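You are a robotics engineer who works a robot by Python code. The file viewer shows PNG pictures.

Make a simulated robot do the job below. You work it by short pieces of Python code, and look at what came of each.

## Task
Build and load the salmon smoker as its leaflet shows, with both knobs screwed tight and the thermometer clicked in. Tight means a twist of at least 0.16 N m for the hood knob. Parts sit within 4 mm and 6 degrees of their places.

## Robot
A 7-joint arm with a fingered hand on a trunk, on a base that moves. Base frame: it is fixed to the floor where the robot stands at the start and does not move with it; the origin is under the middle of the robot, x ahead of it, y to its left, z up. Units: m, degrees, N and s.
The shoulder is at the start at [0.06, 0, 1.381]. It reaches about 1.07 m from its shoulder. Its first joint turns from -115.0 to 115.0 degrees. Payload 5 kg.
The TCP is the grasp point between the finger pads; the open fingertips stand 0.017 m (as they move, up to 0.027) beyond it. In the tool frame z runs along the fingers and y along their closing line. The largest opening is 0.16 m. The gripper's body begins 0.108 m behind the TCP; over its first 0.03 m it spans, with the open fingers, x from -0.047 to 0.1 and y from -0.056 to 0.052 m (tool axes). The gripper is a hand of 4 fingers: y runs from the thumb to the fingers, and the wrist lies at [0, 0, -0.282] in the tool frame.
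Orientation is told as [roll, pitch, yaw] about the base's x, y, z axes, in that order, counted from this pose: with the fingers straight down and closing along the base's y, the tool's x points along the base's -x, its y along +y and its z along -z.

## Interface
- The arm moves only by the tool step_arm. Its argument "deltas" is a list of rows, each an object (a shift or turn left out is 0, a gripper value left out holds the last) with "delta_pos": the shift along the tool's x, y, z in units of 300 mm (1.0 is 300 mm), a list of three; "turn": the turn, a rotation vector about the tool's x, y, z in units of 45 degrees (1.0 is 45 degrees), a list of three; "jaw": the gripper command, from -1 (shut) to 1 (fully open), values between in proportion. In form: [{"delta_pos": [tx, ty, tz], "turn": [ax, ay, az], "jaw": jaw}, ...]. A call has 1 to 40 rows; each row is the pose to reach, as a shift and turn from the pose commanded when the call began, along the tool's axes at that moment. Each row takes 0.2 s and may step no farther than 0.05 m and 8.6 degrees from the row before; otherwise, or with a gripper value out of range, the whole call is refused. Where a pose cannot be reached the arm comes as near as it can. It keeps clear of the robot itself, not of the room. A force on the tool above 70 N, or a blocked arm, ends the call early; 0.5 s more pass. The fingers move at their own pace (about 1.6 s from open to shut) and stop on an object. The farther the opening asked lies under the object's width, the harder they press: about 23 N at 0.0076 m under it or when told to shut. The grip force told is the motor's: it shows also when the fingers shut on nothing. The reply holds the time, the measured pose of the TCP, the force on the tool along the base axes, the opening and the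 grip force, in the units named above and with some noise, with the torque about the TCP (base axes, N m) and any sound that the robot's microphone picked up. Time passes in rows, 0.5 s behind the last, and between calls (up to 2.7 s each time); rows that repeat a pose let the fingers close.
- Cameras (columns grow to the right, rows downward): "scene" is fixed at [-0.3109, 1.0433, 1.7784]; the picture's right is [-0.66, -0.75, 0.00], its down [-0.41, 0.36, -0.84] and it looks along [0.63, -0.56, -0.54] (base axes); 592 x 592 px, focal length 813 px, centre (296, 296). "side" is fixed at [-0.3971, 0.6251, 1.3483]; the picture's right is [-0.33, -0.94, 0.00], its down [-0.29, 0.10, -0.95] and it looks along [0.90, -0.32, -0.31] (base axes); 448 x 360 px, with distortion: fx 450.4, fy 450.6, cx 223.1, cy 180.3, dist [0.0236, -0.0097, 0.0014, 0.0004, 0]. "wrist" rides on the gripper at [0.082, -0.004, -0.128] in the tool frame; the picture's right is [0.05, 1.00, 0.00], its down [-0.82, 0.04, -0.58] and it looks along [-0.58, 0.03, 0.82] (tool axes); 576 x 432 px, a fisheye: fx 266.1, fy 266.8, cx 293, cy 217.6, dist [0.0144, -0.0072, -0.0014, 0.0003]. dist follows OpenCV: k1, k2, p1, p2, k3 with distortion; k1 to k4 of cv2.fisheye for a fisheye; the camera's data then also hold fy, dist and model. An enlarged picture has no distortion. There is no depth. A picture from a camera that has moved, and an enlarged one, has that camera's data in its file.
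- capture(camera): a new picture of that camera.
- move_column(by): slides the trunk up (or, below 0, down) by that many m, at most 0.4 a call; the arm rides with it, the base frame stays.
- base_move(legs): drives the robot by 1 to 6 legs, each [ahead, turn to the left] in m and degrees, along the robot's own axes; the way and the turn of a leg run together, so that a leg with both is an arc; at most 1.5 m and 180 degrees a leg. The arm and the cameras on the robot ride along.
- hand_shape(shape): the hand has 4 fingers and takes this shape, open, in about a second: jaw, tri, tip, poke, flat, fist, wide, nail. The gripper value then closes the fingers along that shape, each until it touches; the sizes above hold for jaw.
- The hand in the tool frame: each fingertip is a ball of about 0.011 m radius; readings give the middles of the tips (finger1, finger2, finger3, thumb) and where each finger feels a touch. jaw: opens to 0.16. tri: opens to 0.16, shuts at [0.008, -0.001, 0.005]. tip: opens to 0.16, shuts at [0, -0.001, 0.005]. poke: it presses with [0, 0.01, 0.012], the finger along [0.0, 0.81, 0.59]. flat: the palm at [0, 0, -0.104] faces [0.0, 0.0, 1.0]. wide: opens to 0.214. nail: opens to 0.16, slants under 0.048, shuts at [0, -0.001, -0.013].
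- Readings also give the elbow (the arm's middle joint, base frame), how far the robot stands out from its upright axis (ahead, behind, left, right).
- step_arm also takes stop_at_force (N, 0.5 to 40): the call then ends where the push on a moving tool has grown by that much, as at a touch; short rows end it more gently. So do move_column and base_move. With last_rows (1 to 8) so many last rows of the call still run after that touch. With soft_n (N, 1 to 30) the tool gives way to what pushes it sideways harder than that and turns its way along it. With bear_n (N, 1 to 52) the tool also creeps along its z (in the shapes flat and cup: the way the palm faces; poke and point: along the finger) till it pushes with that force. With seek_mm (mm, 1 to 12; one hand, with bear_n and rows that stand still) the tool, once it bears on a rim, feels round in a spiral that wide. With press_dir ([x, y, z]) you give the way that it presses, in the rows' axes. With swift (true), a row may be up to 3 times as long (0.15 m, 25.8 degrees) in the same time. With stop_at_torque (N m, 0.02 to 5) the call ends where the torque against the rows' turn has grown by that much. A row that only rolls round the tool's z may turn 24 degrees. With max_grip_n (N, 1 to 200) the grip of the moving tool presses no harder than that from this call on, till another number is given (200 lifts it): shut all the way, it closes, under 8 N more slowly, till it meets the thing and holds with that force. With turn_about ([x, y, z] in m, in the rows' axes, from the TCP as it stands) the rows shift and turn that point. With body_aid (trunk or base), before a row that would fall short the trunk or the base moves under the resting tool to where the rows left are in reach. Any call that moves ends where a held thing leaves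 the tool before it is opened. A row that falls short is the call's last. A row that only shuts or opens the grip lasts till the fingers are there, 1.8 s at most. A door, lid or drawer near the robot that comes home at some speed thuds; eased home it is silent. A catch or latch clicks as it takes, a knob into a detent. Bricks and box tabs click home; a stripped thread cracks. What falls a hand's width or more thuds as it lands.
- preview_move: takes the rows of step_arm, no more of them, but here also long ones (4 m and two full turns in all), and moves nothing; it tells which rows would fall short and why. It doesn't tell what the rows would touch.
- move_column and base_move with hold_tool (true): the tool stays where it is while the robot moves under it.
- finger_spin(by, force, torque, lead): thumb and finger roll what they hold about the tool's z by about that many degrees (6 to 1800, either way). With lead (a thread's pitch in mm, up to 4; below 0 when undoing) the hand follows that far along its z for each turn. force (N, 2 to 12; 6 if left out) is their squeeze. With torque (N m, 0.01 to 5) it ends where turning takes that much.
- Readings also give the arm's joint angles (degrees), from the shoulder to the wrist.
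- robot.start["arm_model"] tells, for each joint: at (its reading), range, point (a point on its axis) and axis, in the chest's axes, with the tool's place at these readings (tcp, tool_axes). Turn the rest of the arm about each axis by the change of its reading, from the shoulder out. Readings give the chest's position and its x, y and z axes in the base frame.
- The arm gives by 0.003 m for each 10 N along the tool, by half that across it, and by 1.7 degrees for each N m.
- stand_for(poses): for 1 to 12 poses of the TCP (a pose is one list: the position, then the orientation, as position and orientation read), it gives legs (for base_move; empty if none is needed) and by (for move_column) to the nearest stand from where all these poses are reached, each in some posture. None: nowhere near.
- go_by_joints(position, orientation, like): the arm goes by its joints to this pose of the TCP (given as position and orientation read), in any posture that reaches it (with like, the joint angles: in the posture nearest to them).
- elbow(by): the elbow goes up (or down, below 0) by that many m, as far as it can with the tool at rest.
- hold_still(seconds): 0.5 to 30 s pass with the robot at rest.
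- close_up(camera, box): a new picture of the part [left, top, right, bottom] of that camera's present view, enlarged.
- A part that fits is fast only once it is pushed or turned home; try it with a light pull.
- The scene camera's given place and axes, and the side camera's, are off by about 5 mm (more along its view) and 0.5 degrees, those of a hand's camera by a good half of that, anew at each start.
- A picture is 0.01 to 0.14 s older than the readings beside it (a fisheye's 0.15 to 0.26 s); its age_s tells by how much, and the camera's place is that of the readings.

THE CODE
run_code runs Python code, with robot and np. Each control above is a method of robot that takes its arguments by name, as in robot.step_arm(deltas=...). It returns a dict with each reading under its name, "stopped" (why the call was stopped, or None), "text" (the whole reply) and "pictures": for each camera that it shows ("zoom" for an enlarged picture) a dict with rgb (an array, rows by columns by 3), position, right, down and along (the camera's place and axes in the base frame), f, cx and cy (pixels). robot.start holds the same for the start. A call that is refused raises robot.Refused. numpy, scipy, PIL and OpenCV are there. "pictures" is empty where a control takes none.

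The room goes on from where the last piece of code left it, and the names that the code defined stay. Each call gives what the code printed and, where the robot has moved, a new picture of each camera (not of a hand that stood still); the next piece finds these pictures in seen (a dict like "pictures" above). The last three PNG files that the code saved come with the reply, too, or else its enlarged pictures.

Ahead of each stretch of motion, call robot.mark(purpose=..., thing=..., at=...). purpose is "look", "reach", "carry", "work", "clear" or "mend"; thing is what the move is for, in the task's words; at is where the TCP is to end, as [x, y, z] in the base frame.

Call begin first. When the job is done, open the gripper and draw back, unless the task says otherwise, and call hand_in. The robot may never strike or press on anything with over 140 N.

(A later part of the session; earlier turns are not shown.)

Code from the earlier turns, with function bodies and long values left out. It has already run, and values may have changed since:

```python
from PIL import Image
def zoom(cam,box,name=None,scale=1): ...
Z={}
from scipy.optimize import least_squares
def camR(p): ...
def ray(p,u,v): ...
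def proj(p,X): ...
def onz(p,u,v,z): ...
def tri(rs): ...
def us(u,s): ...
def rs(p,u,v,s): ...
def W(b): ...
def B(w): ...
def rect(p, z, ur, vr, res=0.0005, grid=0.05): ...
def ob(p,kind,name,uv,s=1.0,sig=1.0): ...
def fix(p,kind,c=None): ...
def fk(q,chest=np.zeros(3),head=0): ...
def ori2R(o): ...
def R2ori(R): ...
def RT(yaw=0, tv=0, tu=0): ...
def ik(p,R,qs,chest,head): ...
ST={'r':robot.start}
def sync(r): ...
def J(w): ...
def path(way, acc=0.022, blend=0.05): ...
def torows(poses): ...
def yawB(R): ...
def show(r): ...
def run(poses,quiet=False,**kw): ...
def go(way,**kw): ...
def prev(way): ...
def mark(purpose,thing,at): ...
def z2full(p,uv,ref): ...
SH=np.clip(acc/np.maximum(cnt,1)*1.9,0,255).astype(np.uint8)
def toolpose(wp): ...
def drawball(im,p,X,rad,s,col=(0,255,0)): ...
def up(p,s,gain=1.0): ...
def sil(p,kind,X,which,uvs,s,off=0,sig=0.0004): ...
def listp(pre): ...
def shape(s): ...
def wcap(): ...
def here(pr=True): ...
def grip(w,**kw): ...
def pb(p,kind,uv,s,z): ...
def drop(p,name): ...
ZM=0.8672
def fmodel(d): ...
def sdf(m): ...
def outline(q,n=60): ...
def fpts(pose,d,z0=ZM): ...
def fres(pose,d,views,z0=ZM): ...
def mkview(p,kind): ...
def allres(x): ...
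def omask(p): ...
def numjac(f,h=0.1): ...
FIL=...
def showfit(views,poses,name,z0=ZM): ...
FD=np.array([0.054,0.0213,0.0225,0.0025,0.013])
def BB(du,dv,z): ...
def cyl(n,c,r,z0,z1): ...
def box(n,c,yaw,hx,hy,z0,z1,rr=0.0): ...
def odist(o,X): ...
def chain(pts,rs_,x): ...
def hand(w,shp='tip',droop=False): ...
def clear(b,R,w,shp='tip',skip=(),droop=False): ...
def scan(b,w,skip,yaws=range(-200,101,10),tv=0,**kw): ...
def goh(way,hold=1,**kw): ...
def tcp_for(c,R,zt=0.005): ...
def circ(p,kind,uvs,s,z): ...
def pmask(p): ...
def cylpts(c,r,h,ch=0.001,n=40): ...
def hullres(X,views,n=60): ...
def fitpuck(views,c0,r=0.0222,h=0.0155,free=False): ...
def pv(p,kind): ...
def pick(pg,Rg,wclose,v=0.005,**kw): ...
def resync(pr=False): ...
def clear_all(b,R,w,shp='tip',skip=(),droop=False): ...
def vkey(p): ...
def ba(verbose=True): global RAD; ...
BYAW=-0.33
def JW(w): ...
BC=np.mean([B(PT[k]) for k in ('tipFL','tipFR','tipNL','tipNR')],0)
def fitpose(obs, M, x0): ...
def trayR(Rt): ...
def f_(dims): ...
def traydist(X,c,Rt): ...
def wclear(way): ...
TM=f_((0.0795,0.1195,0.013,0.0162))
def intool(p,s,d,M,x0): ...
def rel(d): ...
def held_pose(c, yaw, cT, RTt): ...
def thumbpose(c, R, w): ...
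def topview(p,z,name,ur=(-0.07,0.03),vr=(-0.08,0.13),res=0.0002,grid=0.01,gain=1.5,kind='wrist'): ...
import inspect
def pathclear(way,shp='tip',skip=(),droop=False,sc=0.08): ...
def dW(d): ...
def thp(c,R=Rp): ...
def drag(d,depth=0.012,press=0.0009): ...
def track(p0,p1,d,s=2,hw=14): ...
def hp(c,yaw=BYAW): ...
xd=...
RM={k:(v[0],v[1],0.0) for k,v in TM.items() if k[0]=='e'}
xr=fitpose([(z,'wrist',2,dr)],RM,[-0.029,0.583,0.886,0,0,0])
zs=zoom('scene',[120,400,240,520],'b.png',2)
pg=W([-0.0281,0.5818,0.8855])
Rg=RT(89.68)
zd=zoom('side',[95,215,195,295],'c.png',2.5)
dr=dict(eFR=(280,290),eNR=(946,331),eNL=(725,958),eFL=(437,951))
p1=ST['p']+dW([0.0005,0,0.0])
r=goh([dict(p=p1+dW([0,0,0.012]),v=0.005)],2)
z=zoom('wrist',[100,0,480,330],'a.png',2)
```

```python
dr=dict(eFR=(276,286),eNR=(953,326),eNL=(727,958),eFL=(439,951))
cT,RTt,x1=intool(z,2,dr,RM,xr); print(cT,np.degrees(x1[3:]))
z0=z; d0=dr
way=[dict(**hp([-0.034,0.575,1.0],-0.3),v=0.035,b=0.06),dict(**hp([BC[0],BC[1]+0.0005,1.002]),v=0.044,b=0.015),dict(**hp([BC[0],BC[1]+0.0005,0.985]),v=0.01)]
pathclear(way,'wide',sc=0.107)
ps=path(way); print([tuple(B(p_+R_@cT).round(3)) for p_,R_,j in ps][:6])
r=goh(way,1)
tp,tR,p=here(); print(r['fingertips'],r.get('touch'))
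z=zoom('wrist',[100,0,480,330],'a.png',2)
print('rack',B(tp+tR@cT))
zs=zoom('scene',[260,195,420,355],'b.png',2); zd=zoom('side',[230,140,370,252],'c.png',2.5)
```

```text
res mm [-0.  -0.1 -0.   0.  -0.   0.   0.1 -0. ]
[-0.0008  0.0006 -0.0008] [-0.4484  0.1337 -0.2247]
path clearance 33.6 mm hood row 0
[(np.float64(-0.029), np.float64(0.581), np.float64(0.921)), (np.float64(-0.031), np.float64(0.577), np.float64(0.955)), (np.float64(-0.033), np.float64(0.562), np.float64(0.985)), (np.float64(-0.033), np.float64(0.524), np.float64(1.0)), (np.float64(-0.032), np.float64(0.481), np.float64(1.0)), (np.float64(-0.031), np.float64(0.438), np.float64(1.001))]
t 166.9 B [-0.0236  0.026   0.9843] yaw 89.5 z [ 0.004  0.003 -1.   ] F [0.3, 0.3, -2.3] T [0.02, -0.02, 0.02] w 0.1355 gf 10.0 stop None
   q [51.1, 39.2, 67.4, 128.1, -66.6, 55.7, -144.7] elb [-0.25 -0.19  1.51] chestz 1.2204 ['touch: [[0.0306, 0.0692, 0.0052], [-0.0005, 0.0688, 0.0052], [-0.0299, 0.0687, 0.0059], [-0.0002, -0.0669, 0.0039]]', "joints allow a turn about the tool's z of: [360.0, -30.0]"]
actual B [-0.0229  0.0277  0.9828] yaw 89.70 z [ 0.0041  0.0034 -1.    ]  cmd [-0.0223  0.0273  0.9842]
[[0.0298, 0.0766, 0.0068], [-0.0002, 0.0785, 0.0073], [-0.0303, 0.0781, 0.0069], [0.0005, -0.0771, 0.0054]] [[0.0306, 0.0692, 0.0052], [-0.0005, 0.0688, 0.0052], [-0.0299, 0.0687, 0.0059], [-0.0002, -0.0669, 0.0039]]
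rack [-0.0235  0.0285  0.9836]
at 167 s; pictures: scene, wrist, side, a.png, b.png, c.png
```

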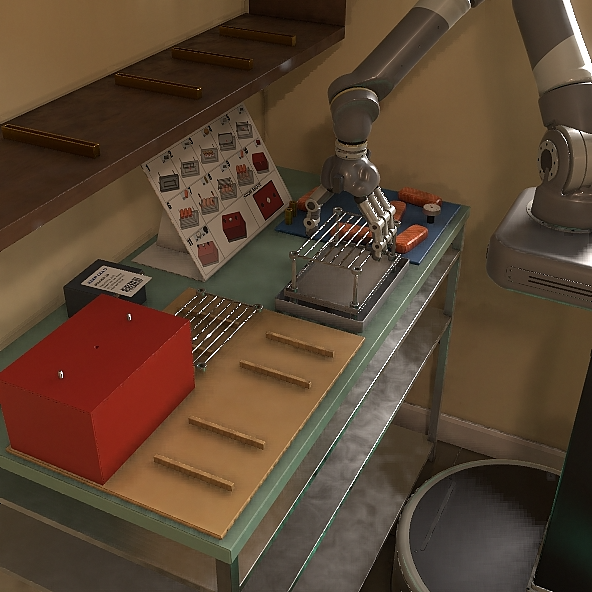

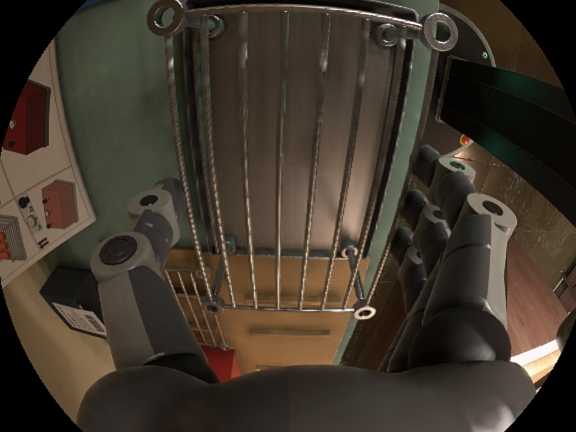

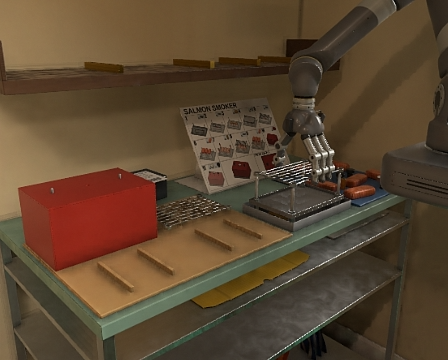

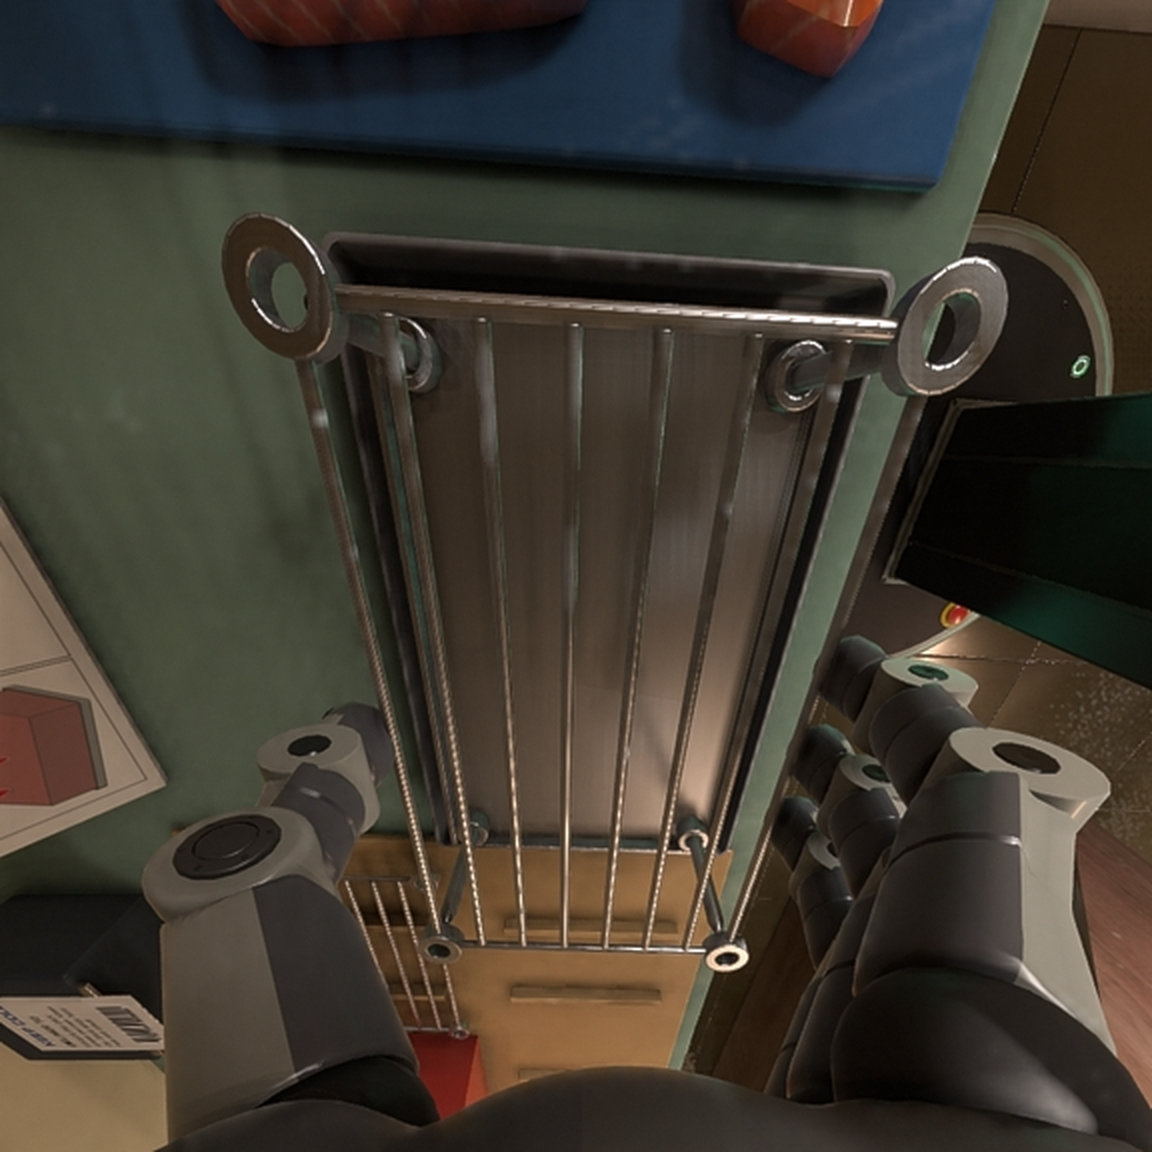

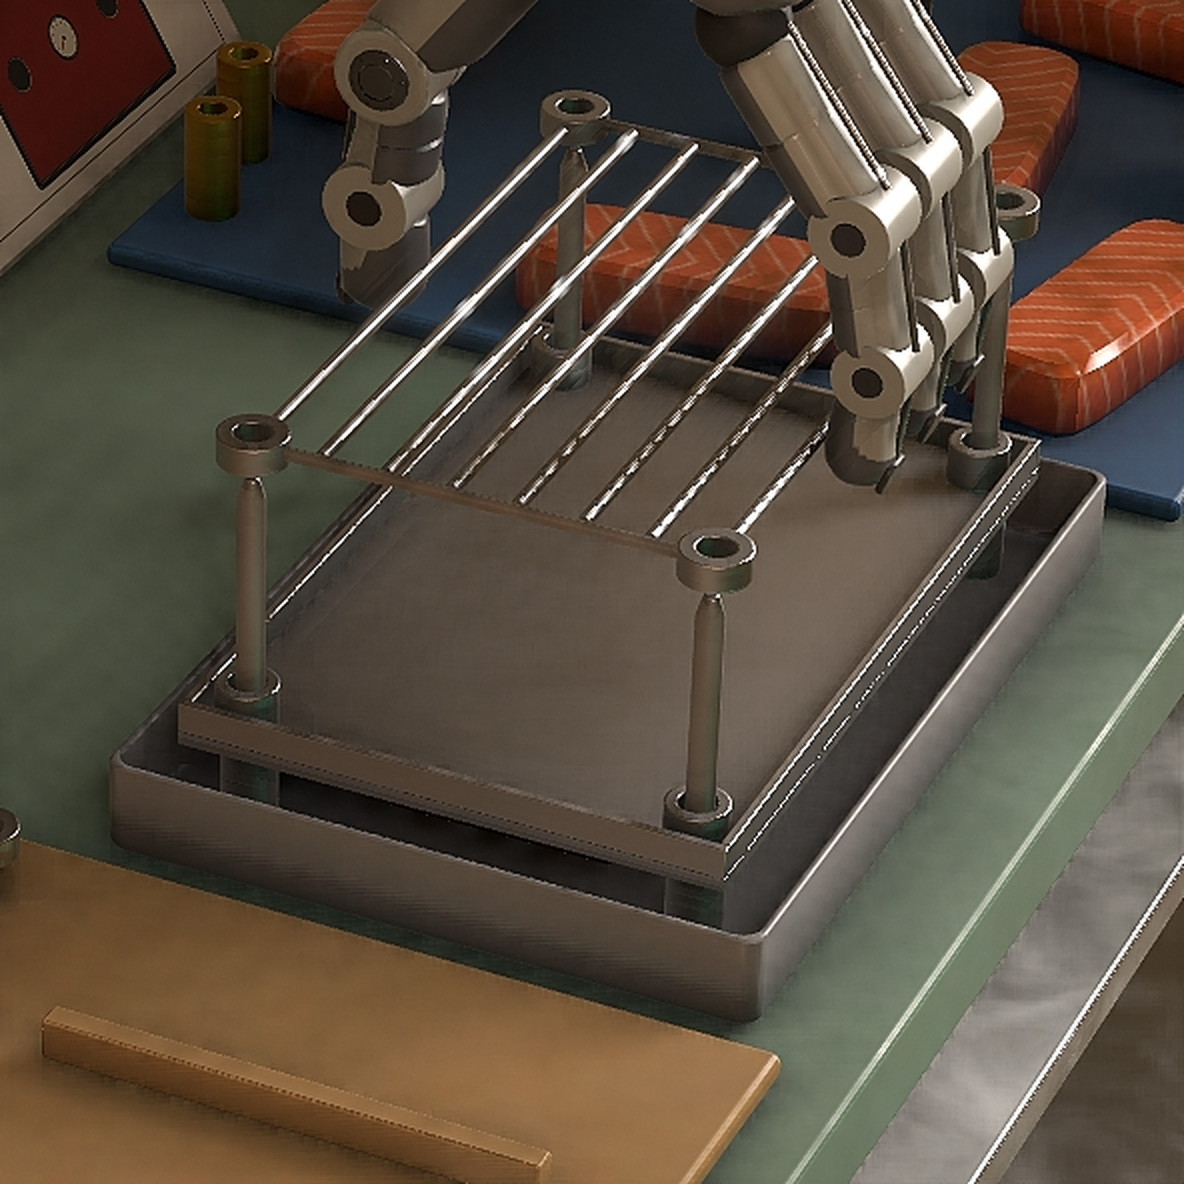

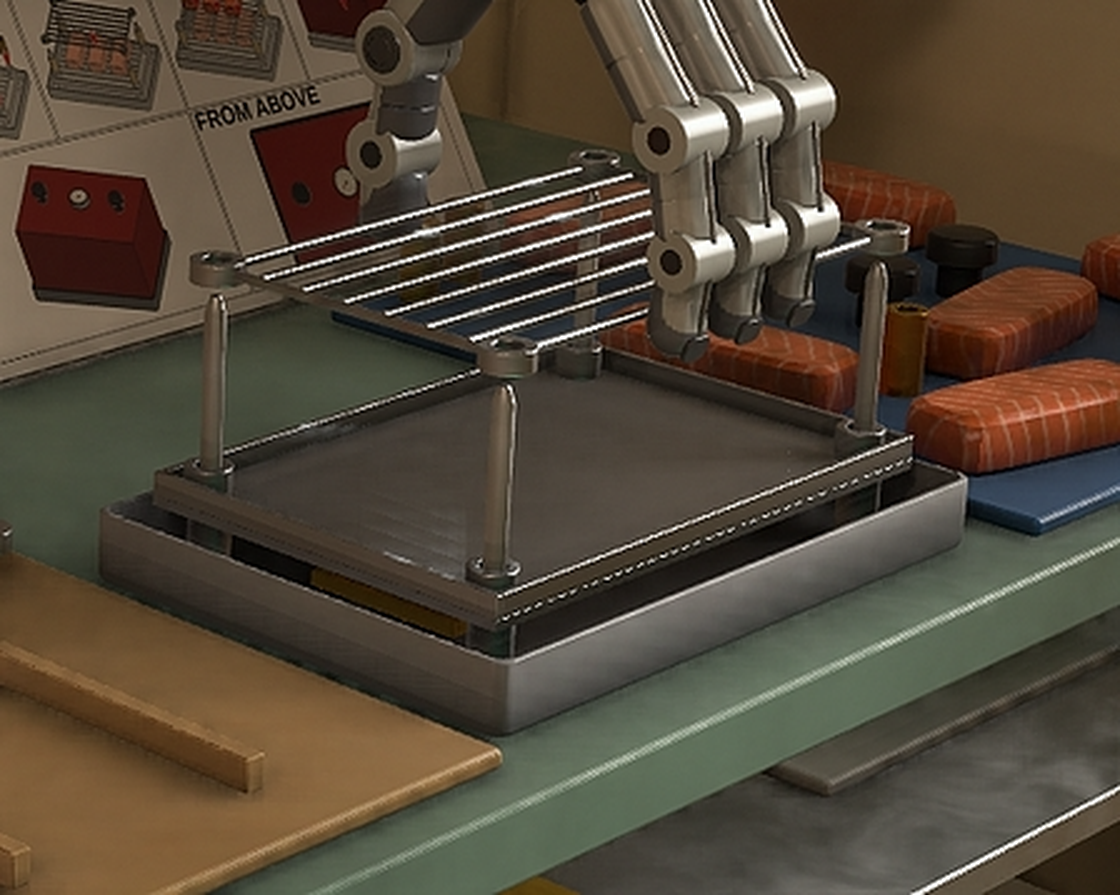

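```python
resync()
c=np.array([BC[0]+0.0003,BC[1]+0.0004])
way=[dict(**hp([*c,0.966]),v=0.004,b=0),dict(**hp([*c,0.922]),v=0.005)]
r=go(way,stop_at_force=4)
tp,tR,p=here(); print(r['fingertips'],r.get('touch')); print('rack',B(tp+tR@cT))
zs=zoom('scene',[260,195,420,355],'b.png',2)
```

```text
t 170.2 B [-0.0215  0.0268  0.9212] yaw 89.4 z [-0.002  0.007 -1.   ] F [-0.2, -1.1, -1.2] T [-0.01, -0.01, 0.04] w 0.135 gf 10.0 stop None
   q [43.8, 44.9, 57.5, 128.2, -74.1, 49.2, -135.9] elb [-0.21 -0.19  1.48] chestz 1.2204 ['touch: [[0.0309, 0.0693, 0.0047], [0.0003, 0.0691, 0.0049], [-0.03, 0.0685, 0.0062], [0.0002, -0.0672, 0.004]]', "joints allow a turn about the tool's z of: [360.0, -30.0]"]
actual B [-0.0223  0.0283  0.9211] yaw 89.50 z [-0.0009  0.0087 -1.    ]  cmd [-0.022   0.0272  0.9212]
[[0.0298, 0.0766, 0.0068], [-0.0002, 0.0785, 0.0073], [-0.0303, 0.0781, 0.0069], [0.0005, -0.0771, 0.0054]] [[0.0309, 0.0693, 0.0047], [0.0003, 0.0691, 0.0049], [-0.03, 0.0685, 0.0062], [0.0002, -0.0672, 0.004]]
rack [-0.0228  0.0291  0.9219]
at 170 s; pictures: scene, wrist, side, b.png
```

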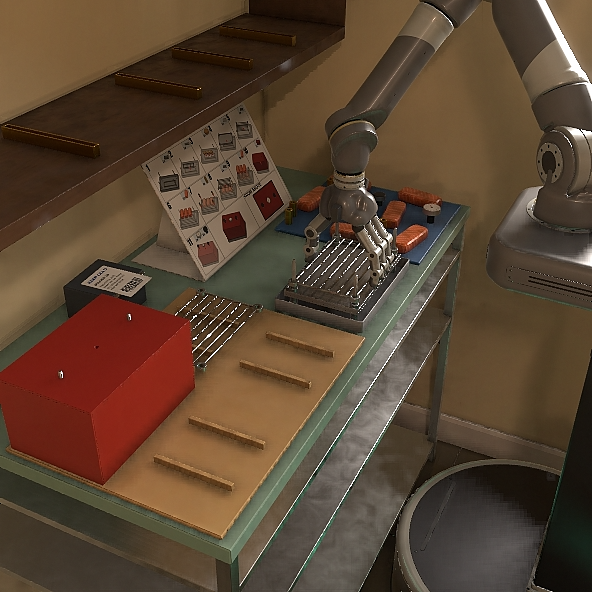

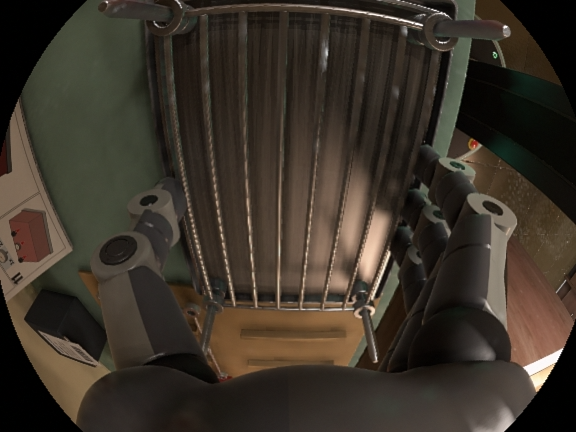

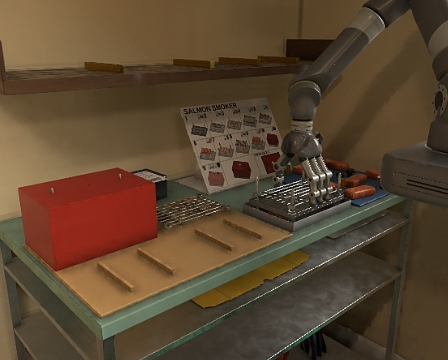

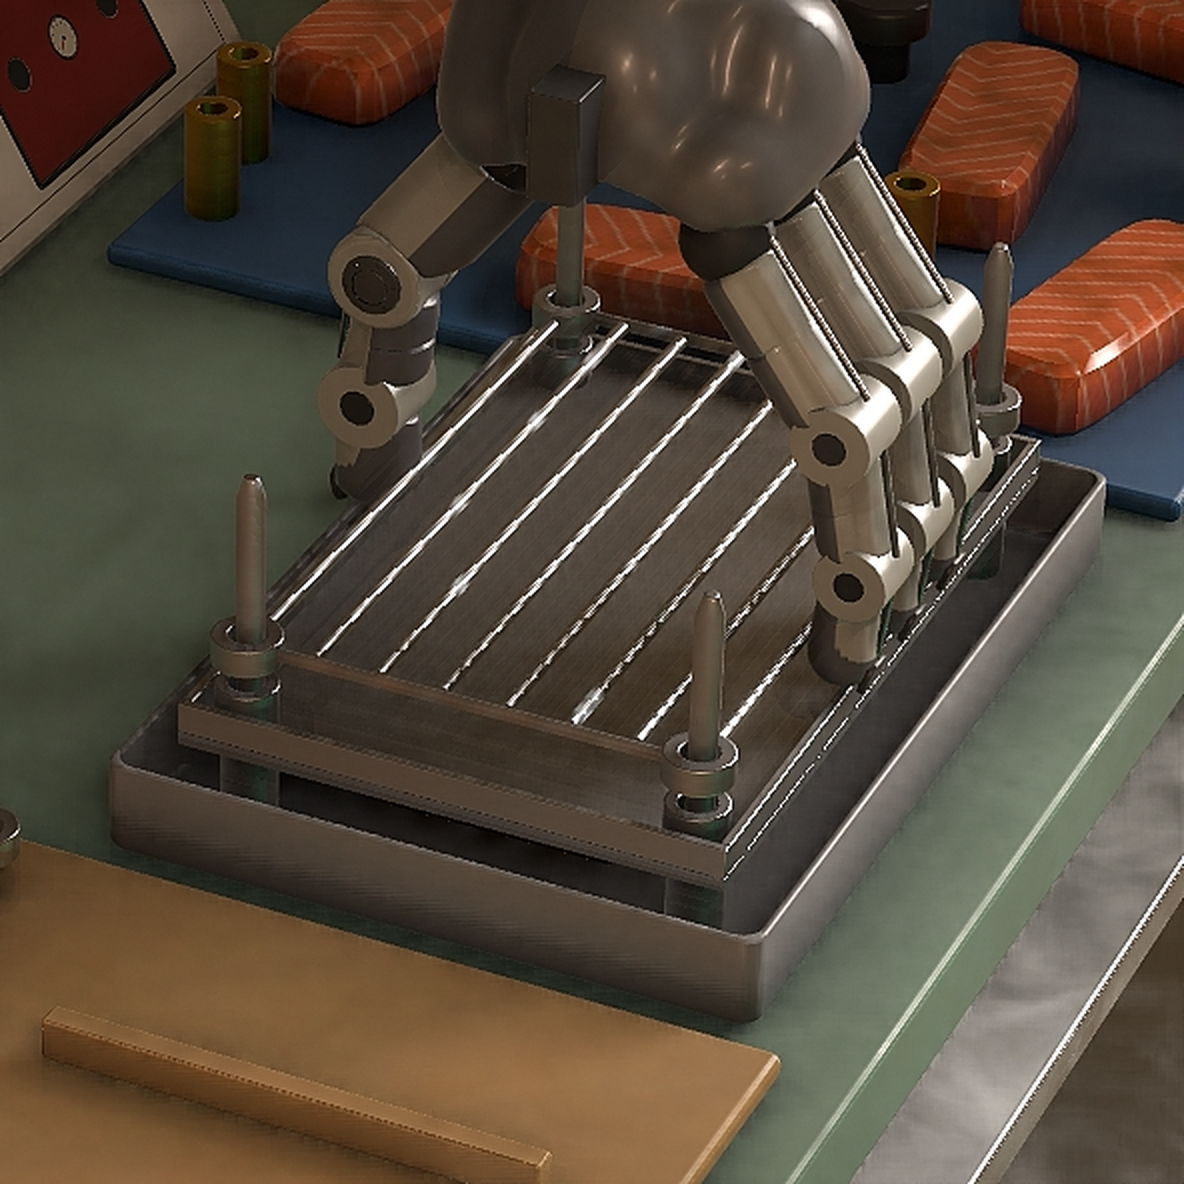

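```python
print(type(SH), getattr(SH,'shape',None))
im=SH if isinstance(SH,np.ndarray) else np.array(SH)
Image.fromarray(np.clip(im,0,255).astype(np.uint8)).save('a.png')
print(FIL); print(FD); 
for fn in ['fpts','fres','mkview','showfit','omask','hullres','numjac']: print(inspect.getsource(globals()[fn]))
print(list(Z.keys()))
```

```text
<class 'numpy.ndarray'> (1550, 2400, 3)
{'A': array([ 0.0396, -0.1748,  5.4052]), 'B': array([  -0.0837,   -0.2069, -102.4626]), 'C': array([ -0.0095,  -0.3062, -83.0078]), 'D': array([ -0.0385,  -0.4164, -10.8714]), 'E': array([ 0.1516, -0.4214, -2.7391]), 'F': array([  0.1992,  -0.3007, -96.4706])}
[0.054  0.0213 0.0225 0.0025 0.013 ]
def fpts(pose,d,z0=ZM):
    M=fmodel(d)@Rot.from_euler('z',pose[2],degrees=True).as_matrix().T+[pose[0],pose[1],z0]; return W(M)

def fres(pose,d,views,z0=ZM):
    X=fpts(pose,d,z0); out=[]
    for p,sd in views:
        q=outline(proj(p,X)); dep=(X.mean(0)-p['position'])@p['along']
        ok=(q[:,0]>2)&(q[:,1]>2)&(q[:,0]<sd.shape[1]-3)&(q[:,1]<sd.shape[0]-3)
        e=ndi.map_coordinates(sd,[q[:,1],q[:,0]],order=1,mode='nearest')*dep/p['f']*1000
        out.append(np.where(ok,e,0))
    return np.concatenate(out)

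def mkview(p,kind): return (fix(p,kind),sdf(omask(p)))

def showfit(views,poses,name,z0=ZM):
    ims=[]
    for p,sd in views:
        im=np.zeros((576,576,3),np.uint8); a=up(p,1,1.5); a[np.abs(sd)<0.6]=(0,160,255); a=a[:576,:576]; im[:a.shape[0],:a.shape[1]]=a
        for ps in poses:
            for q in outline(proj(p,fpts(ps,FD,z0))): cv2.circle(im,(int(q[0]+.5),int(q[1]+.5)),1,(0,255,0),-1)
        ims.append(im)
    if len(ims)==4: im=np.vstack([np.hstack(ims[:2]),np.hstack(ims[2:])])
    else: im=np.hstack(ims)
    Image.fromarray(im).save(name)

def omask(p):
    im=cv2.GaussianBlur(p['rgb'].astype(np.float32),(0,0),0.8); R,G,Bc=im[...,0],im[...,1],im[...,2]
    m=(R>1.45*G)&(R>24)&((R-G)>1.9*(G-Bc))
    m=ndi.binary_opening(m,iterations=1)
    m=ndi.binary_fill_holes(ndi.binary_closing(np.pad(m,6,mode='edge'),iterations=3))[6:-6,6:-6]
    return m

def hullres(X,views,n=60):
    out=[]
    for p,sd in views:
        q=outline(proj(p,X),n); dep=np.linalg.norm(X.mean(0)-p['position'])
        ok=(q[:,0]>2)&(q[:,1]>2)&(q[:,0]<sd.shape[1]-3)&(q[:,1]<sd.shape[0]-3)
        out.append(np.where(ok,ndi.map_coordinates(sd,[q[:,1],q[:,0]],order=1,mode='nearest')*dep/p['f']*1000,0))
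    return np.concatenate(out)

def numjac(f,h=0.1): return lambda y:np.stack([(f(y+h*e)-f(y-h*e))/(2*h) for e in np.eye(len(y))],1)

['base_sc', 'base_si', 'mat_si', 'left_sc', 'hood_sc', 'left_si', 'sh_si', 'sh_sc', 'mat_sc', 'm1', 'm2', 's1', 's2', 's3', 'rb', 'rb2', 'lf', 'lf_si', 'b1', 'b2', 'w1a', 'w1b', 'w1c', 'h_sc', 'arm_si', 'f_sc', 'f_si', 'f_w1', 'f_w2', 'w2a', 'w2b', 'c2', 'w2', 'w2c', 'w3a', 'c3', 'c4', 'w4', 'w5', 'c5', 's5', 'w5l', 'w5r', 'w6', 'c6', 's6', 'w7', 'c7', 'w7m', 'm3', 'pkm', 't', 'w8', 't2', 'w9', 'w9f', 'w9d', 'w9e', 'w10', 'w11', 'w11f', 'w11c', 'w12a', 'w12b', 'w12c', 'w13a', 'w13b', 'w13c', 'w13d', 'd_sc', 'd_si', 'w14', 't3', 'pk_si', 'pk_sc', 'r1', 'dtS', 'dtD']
at 170 s; pictures: none, as the robot has not moved
```

```python
Image.fromarray(np.clip(SH,0,255).astype(np.uint8)).resize((1600,1033),Image.LANCZOS).save('b.png')
for n,f in FIL.items():
    out=[]
    for dy in (0,180,90,-90):
        y=(f[2]+dy+220)%360-220
        for shp,w in ([('jaw',0.055),('tip',0.055)] if dy in(0,180) else [('tip',0.12)]):
            tv={'E':5,'F':14}.get(n,0)
            R=RT(y,tv); b=B(tcp_for([f[0],f[1],ZM+0.0135],R,0.006))
            c=clear(b,R,w,shp,skip=(n,),droop=(shp=='tip'))
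            out.append('%s%s y%.0f:%.0f%s'%('X' if dy in(0,180) else 'L',shp,y,c[0]*1000,c[1]))
    print(n,' | '.join(out))
```

```text
A Xjaw y5:7wR | Xtip y5:-1wF | Xjaw y-175:7sp4 | Xtip y-175:0C | Ltip y95:-8B | Ltip y-85:10B
B Xjaw y-102:-0sp4 | Xtip y-102:-11C | Xjaw y78:0sp4 | Xtip y78:0sp4 | Ltip y-12:-11wR | Ltip y-192:-15th
C Xjaw y-83:-14kn1 | Xtip y-83:-14kn1 | Xjaw y97:-15kn1 | Xtip y97:-15kn1 | Ltip y7:-8sp4 | Ltip y-173:-18D
D Xjaw y-11:2C | Xtip y-11:-15C | Xjaw y-191:1C | Xtip y-191:-14wall | Ltip y79:18th | Ltip y-101:6E
E Xjaw y-3:-13sp3 | Xtip y-3:-15F | Xjaw y-183:13sp3 | Xtip y-183:-17wall | Ltip y87:2kn2 | Ltip y-93:36kn2
F Xjaw y-96:12leaflet | Xtip y-96:-36leaflet | Xjaw y84:36sp3 | Xtip y84:9kn1 | Ltip y-6:-20sp3 | Ltip y-186:-18sp3
at 170 s; pictures: b.png
```

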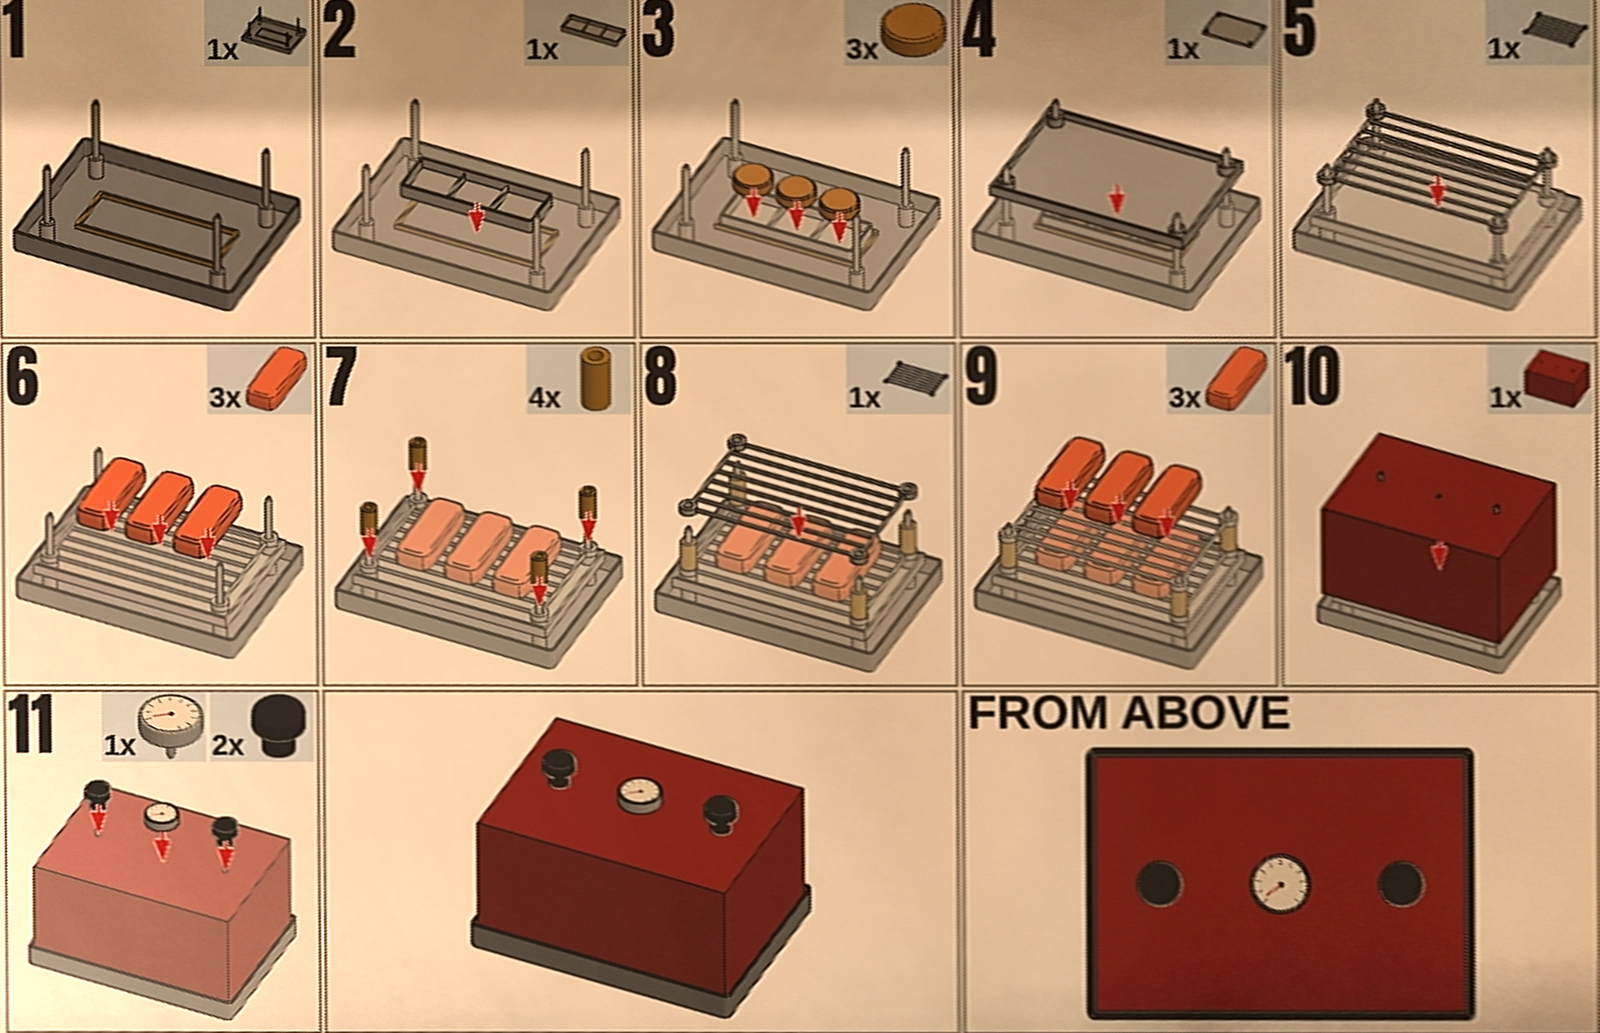

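```python
box('tray',BC,BYAW,0.0795,0.1195,0.889,0.9025); box('rack1',BC,BYAW,0.0675,0.108,0.908,0.911)
mark('clear','rack',ST['p']+dW([0,0,0.08]))
r=run([(ST['p']+dW([0,0,0.0005]),ST['R'],JW(0.146))]*2)
print(r.get('touch'))
resync()
f=FIL['A']; Rg=RT(f[2])
way=[dict(p=W([-0.021,0.022,1.012]),R=RT(89.5),v=0.035,b=0.03),dict(p=W([f[0],f[1]-0.005,1.012]),R=RT(20),jaw=JW(0.07),b=0.03),dict(p=W([f[0],f[1],0.925]),R=Rg,jaw=JW(0.058),v=0.025)]
ok=pathclear(way,'wide',sc=0.107,skip=('tray','rack1','wF','wN'))
if ok>0.008 and not r.get('touch'):
    mark('reach','fillet',W([f[0],f[1],ZM+0.0205]))
    r=goh(way,1)
    tp,tR,p=here()
    z=zoom('wrist',[170,60,420,250],'a.png',2)
    zs=zoom('scene',[260,195,420,355],'b.png',2)
```

```text
t 171.5 B [-0.0229  0.0282  0.9227] yaw 89.3 z [-0.002  0.007 -1.   ] F [-0.6, -0.5, -0.1] T [-0.02, 0.02, 0.0] w 0.1447 gf 0.2 stop None
   q [44.0, 44.6, 57.7, 128.4, -73.9, 49.2, -136.0] elb [-0.21 -0.19  1.48] chestz 1.2204 ["joints allow a turn about the tool's z of: [360.0, -30.0]"]
None
path clearance 20.5 mm tipFR row 15
t 175.5 B [ 0.0393 -0.1756  0.926 ] yaw 5.2 z [-0.002 -0.    -1.   ] F [-0.4, 0.6, 1.2] T [-0.03, 0.02, -0.01] w 0.0577 gf 0.1 stop None
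   q [54.4, 44.8, 44.9, 112.1, -59.7, 50.5, -91.4] elb [-0.24 -0.24  1.48] chestz 1.2207 ["joints allow a turn about the tool's z of: [360.0, -80.0]"]
actual B [ 0.0398 -0.176   0.9265] yaw 5.18 z [-0.0007  0.001  -1.    ]  cmd [ 0.0396 -0.1748  0.925 ]
at 176 s; pictures: scene, wrist, side, a.png, b.png
```

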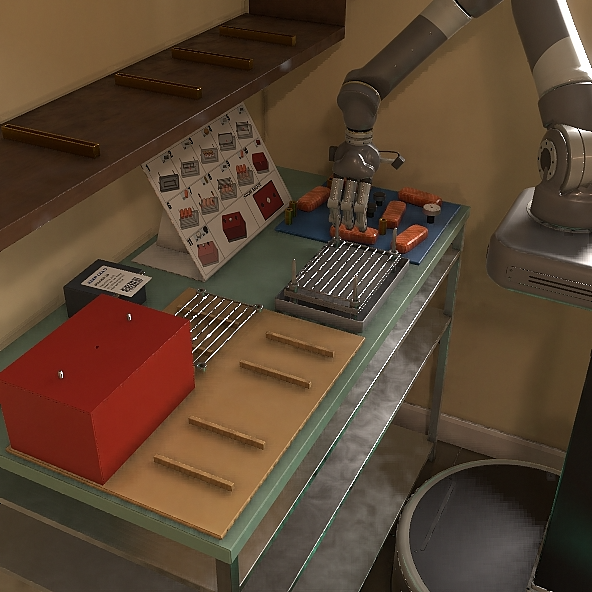

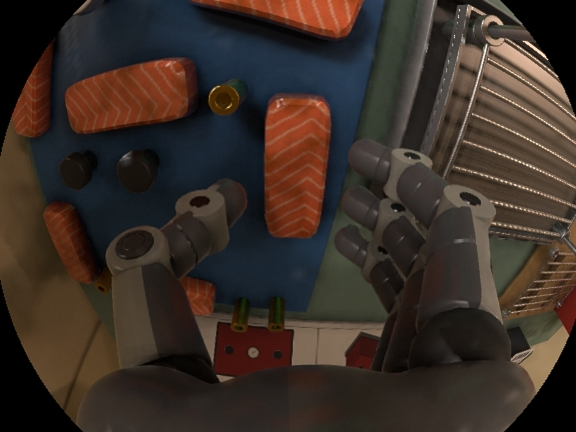

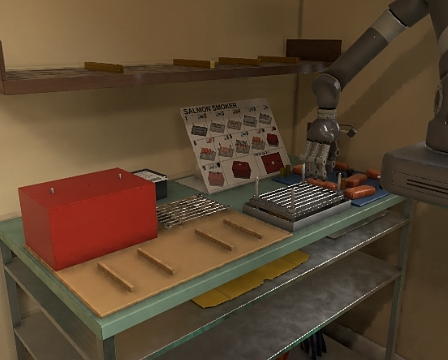

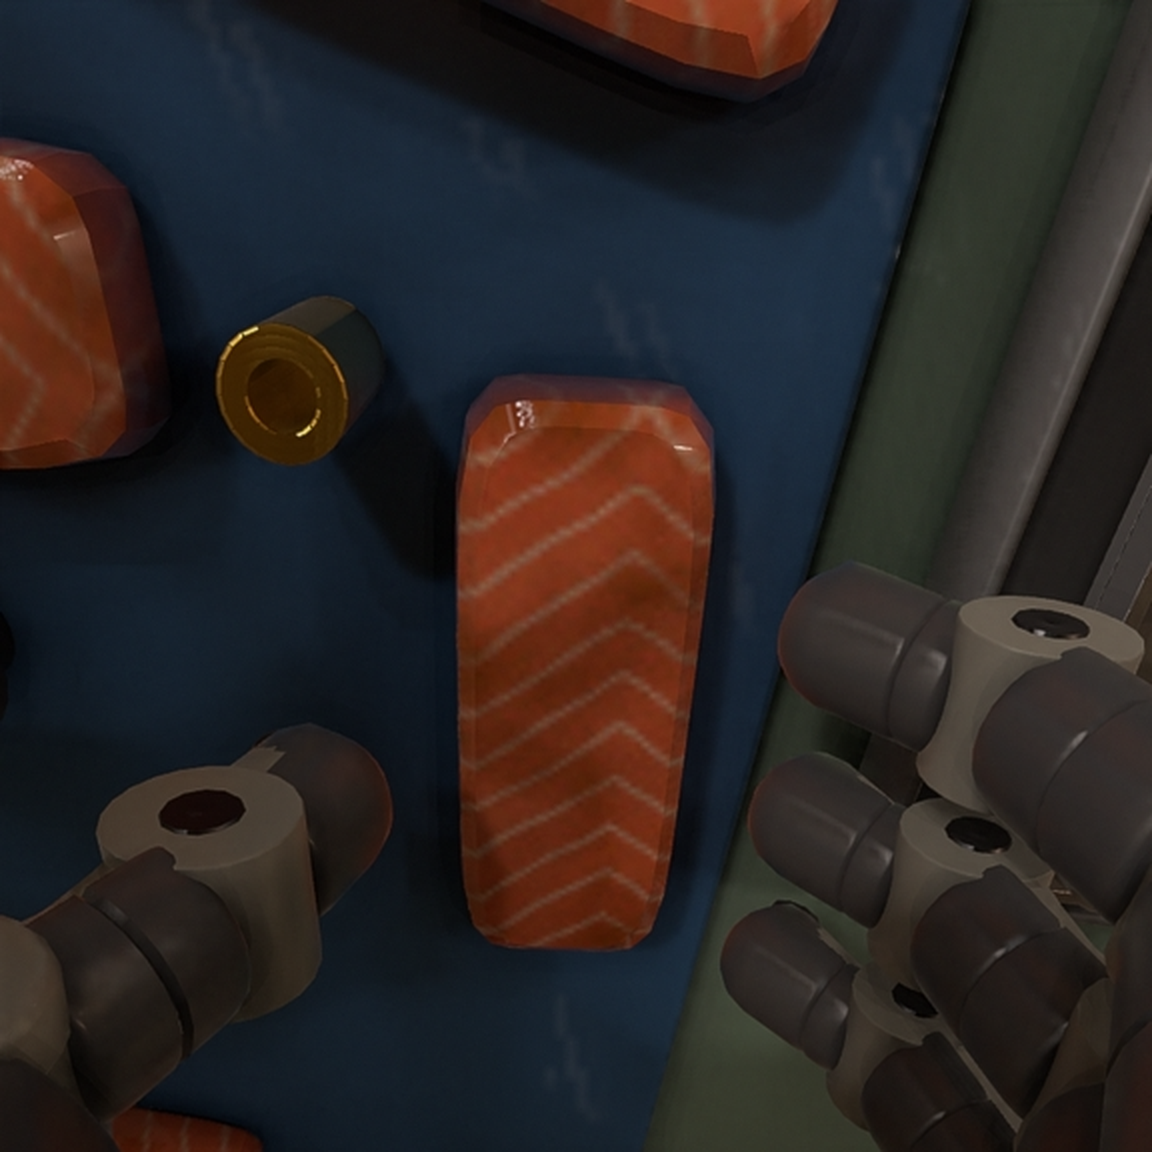

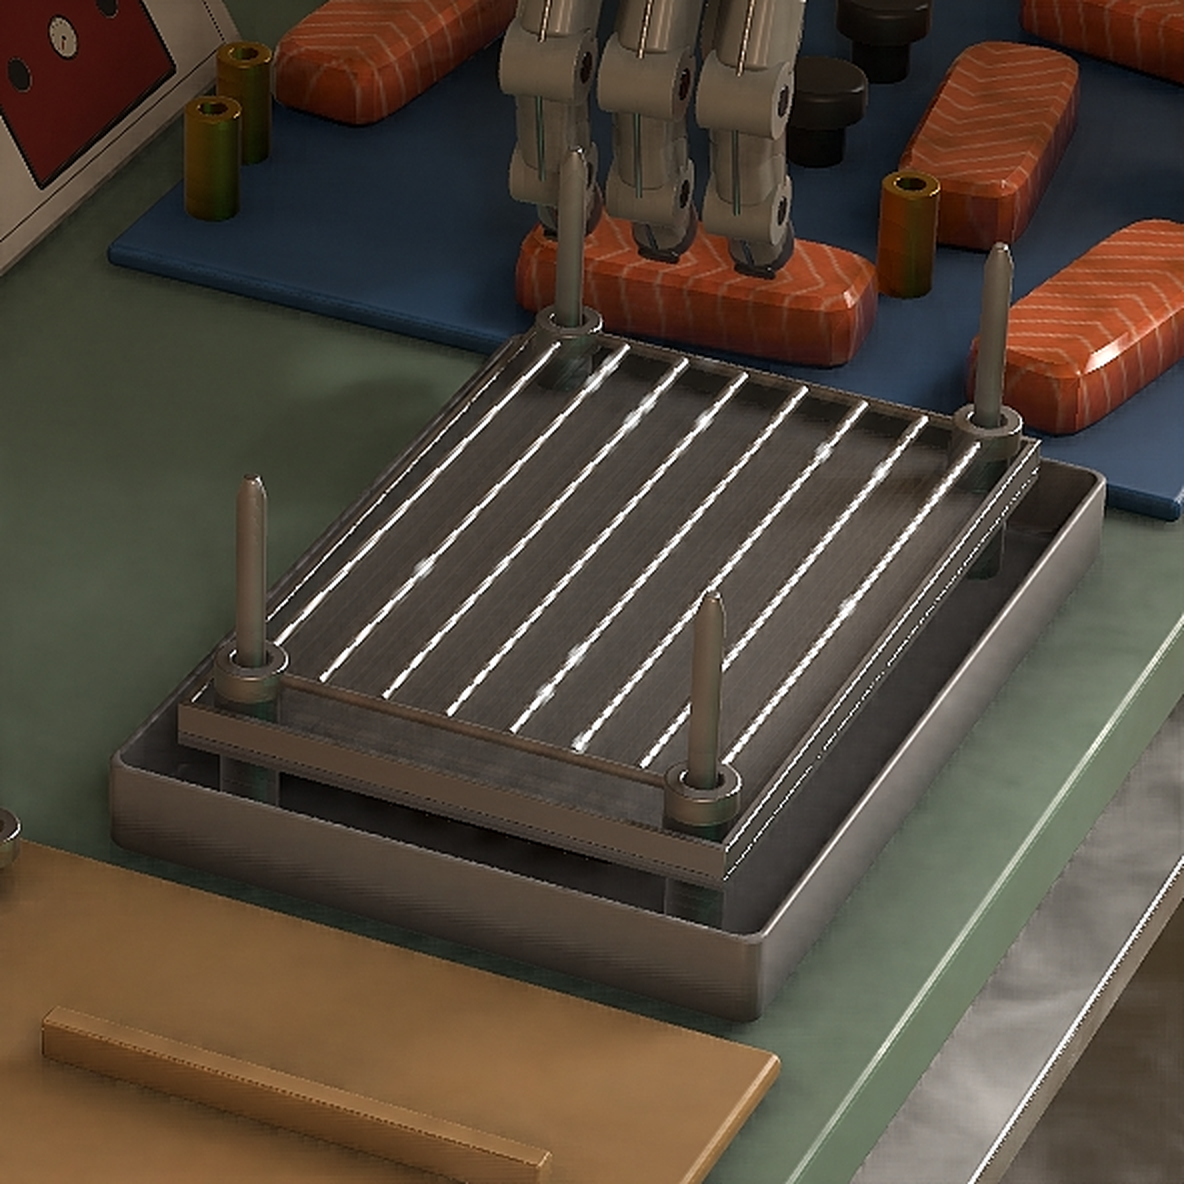

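```python
def fitfil(views,f0,z0=ZM,freez=False,name=None):
    g=lambda x: fres([x[0]*.001,x[1]*.001,x[2]],FD,views,x[3]*.001 if freez else z0)
    x=np.array([f0[0]*1000,f0[1]*1000,f0[2]]+([z0*1000] if freez else []))
    for fs in (1.5,0.4): rr=least_squares(g,x,jac=numjac(g),loss='cauchy',f_scale=fs,max_nfev=20); x=rr.x
    f=np.array([x[0]*.001,x[1]*.001,x[2]]); zz=x[3]*.001 if freez else z0
    print('fillet',f,'z0 %.4f'%zz,'med %.2f'%np.median(np.abs(rr.fun)))
    if name: showfit(views,[f],name,zz)
    return (f,zz) if freez else f
Z['fA']=z; Z['r1S']=zs
fA=fitfil([mkview(z,'wrist')],FIL['A'],name='a.png')
print('sp4',pb(z,'wrist',(283,394),2,0.9027))
xr1=fitpose([(zs,'scene',2,dict(eFL=(252,658),eNL=(703,780),eNR=(987,418),eFR=(570,321)))],RM,[BC[0],BC[1],0.9135,0,0,0]); print(xr1)
for n,uv in dict(eFL=(252,658),eNL=(703,780),eNR=(987,418),eFR=(570,321)).items(): print(n,pb(zs,'scene',uv,2,0.9135))
```

```text
fillet [ 0.0396 -0.1733  5.391 ] z0 0.8672 med 0.79
sp4 [-0.0116 -0.2234  0.9027]
res mm [ 0.1  0.3 -0.1 -0.3  0.1  0.3 -0.1 -0.3]
[-0.0233  0.0281  0.9129 -0.0006  0.0023 -0.0061]
eFL [0.043  0.1344 0.9135]
eNL [-0.0891  0.1358  0.9135]
eNR [-0.0897 -0.0774  0.9135]
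eFR [ 0.0411 -0.0766  0.9135]
at 176 s; pictures: a.png
```

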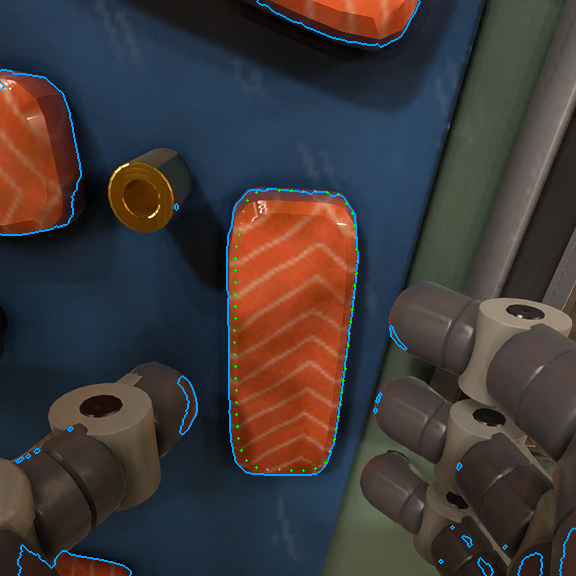

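```python
views=[mkview(z,'wrist'),mkview(Z['dtS'],'scene'),mkview(Z['dtD'],'side')]
g=lambda x: fres([x[0]*.001,x[1]*.001,x[2]],x[3:8]*.001,views,ZM)
x=np.array([39.6,-174.5,5.4,54.5,22,23,3,11])
for fs in (1.5,0.6): rr=least_squares(g,x,jac=numjac(g),loss='cauchy',f_scale=fs,max_nfev=30); x=rr.x
print(x,np.median(np.abs(rr.fun)))
FD_old=FD.copy(); FD=x[3:8]*.001
fA=np.array([x[0]*.001,x[1]*.001,x[2]])
showfit(views,[fA],'a.png')
```

```text
[  40.4967 -174.6939    5.1294   54.8582   22.4327   23.8099    4.297    10.9569] 0.47964452000101576
at 176 s; pictures: a.png
```

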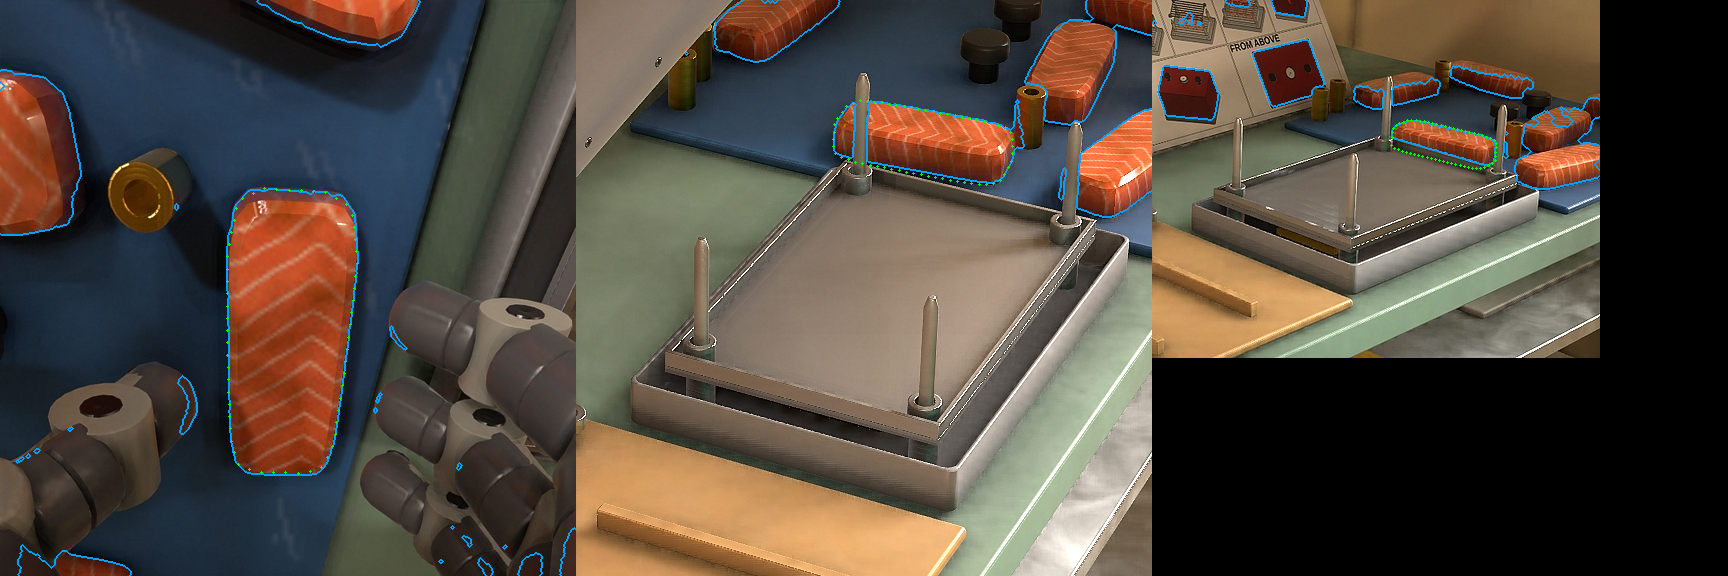

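```python
resync()
pg=W([fA[0],fA[1],ZM+0.0205]); Rg=RT(fA[2])
r=go([dict(p=pg+dW([0,0,0.02]),R=Rg,jaw=JW(0.052),v=0.012,b=0.005),dict(p=pg,v=0.005)],stop_at_force=5)
print(r.get('touch'))
if not r['stopped']:
    r=run([(ST['p'],ST['R'],-1)]*2,max_grip_n=8); print(r['fingertips'],r.get('touch'))
    mark('carry','fillet',W([BC[0],BC[1]+0.0606,0.932]))
    r=goh([dict(p=pg+dW([0,0,0.015]),v=0.006)],1); print(r['fingertips'],r.get('touch'))
tp,tR,p=here()
z=zoom('wrist',[170,60,420,310],'a.png',2)
```

```text
t 177.5 B [ 0.0393 -0.1743  0.888 ] yaw 5.2 z [-0.002 -0.    -1.   ] F [0.2, 0.5, 0.1] T [0.0, 0.01, 0.04] w 0.0526 gf 0.0 stop None
   q [51.6, 48.5, 41.2, 111.6, -62.3, 46.5, -87.4] elb [-0.22 -0.24  1.46] chestz 1.2207 ["joints allow a turn about the tool's z of: [360.0, -90.0]"]
None
t 178.8 B [ 0.0394 -0.1744  0.8877] yaw 5.2 z [-0.002 -0.    -1.   ] F [-1.7, -1.1, -0.1] T [0.02, 0.01, 0.03] w 0.0405 gf 8.2 stop None
   q [51.6, 48.5, 41.2, 111.6, -62.3, 46.4, -87.3] elb [-0.22 -0.24  1.46] chestz 1.2206 ['mean force: [-0.01, -0.03, 0.29]', 'touch: [[0.0301, 0.0209, 0.0062], [0.0004, 0.0225, 0.0061], [-0.03, 0.0212, 0.0065], [-0.0003, -0.0223, 0.0042]]', "joints allow a turn about the tool's z of: [360.0, -90.0]"]
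[[0.0295, 0.031, 0.0059], [0.0001, 0.0299, 0.0058], [-0.0308, 0.0299, 0.0057], [0.0002, -0.0334, 0.0037]] [[0.0301, 0.0209, 0.0062], [0.0004, 0.0225, 0.0061], [-0.03, 0.0212, 0.0065], [-0.0003, -0.0223, 0.0042]]
t 180.1 B [ 0.0394 -0.1746  0.9008] yaw 5.2 z [ 0.  0. -1.] F [0.3, 0.4, 0.1] T [-0.05, -0.03, 0.02] w 0.0384 gf 8.7 stop None
   q [52.4, 47.0, 42.3, 111.8, -61.1, 47.8, -88.9] elb [-0.23 -0.24  1.46] chestz 1.2207 ['touch: [[0.0298, 0.0205, 0.0077], [-0.0003, 0.0202, 0.0079], [-0.0298, 0.0196, 0.008], [0.0, -0.021, 0.009]]', "joints allow a turn about the tool's z of: [360.0, -90.0]"]
[[0.03, 0.0288, 0.0049], [-0.0006, 0.0282, 0.0066], [-0.0293, 0.0286, 0.0055], [-0.0008, -0.0302, 0.0032]] [[0.0298, 0.0205, 0.0077], [-0.0003, 0.0202, 0.0079], [-0.0298, 0.0196, 0.008], [0.0, -0.021, 0.009]]
actual B [ 0.0404 -0.1741  0.9018] yaw 5.31 z [-0.0008 -0.0007 -1.    ]  cmd [ 0.0405 -0.1747  0.9027]
at 180 s; pictures: scene, wrist, side, a.png
```

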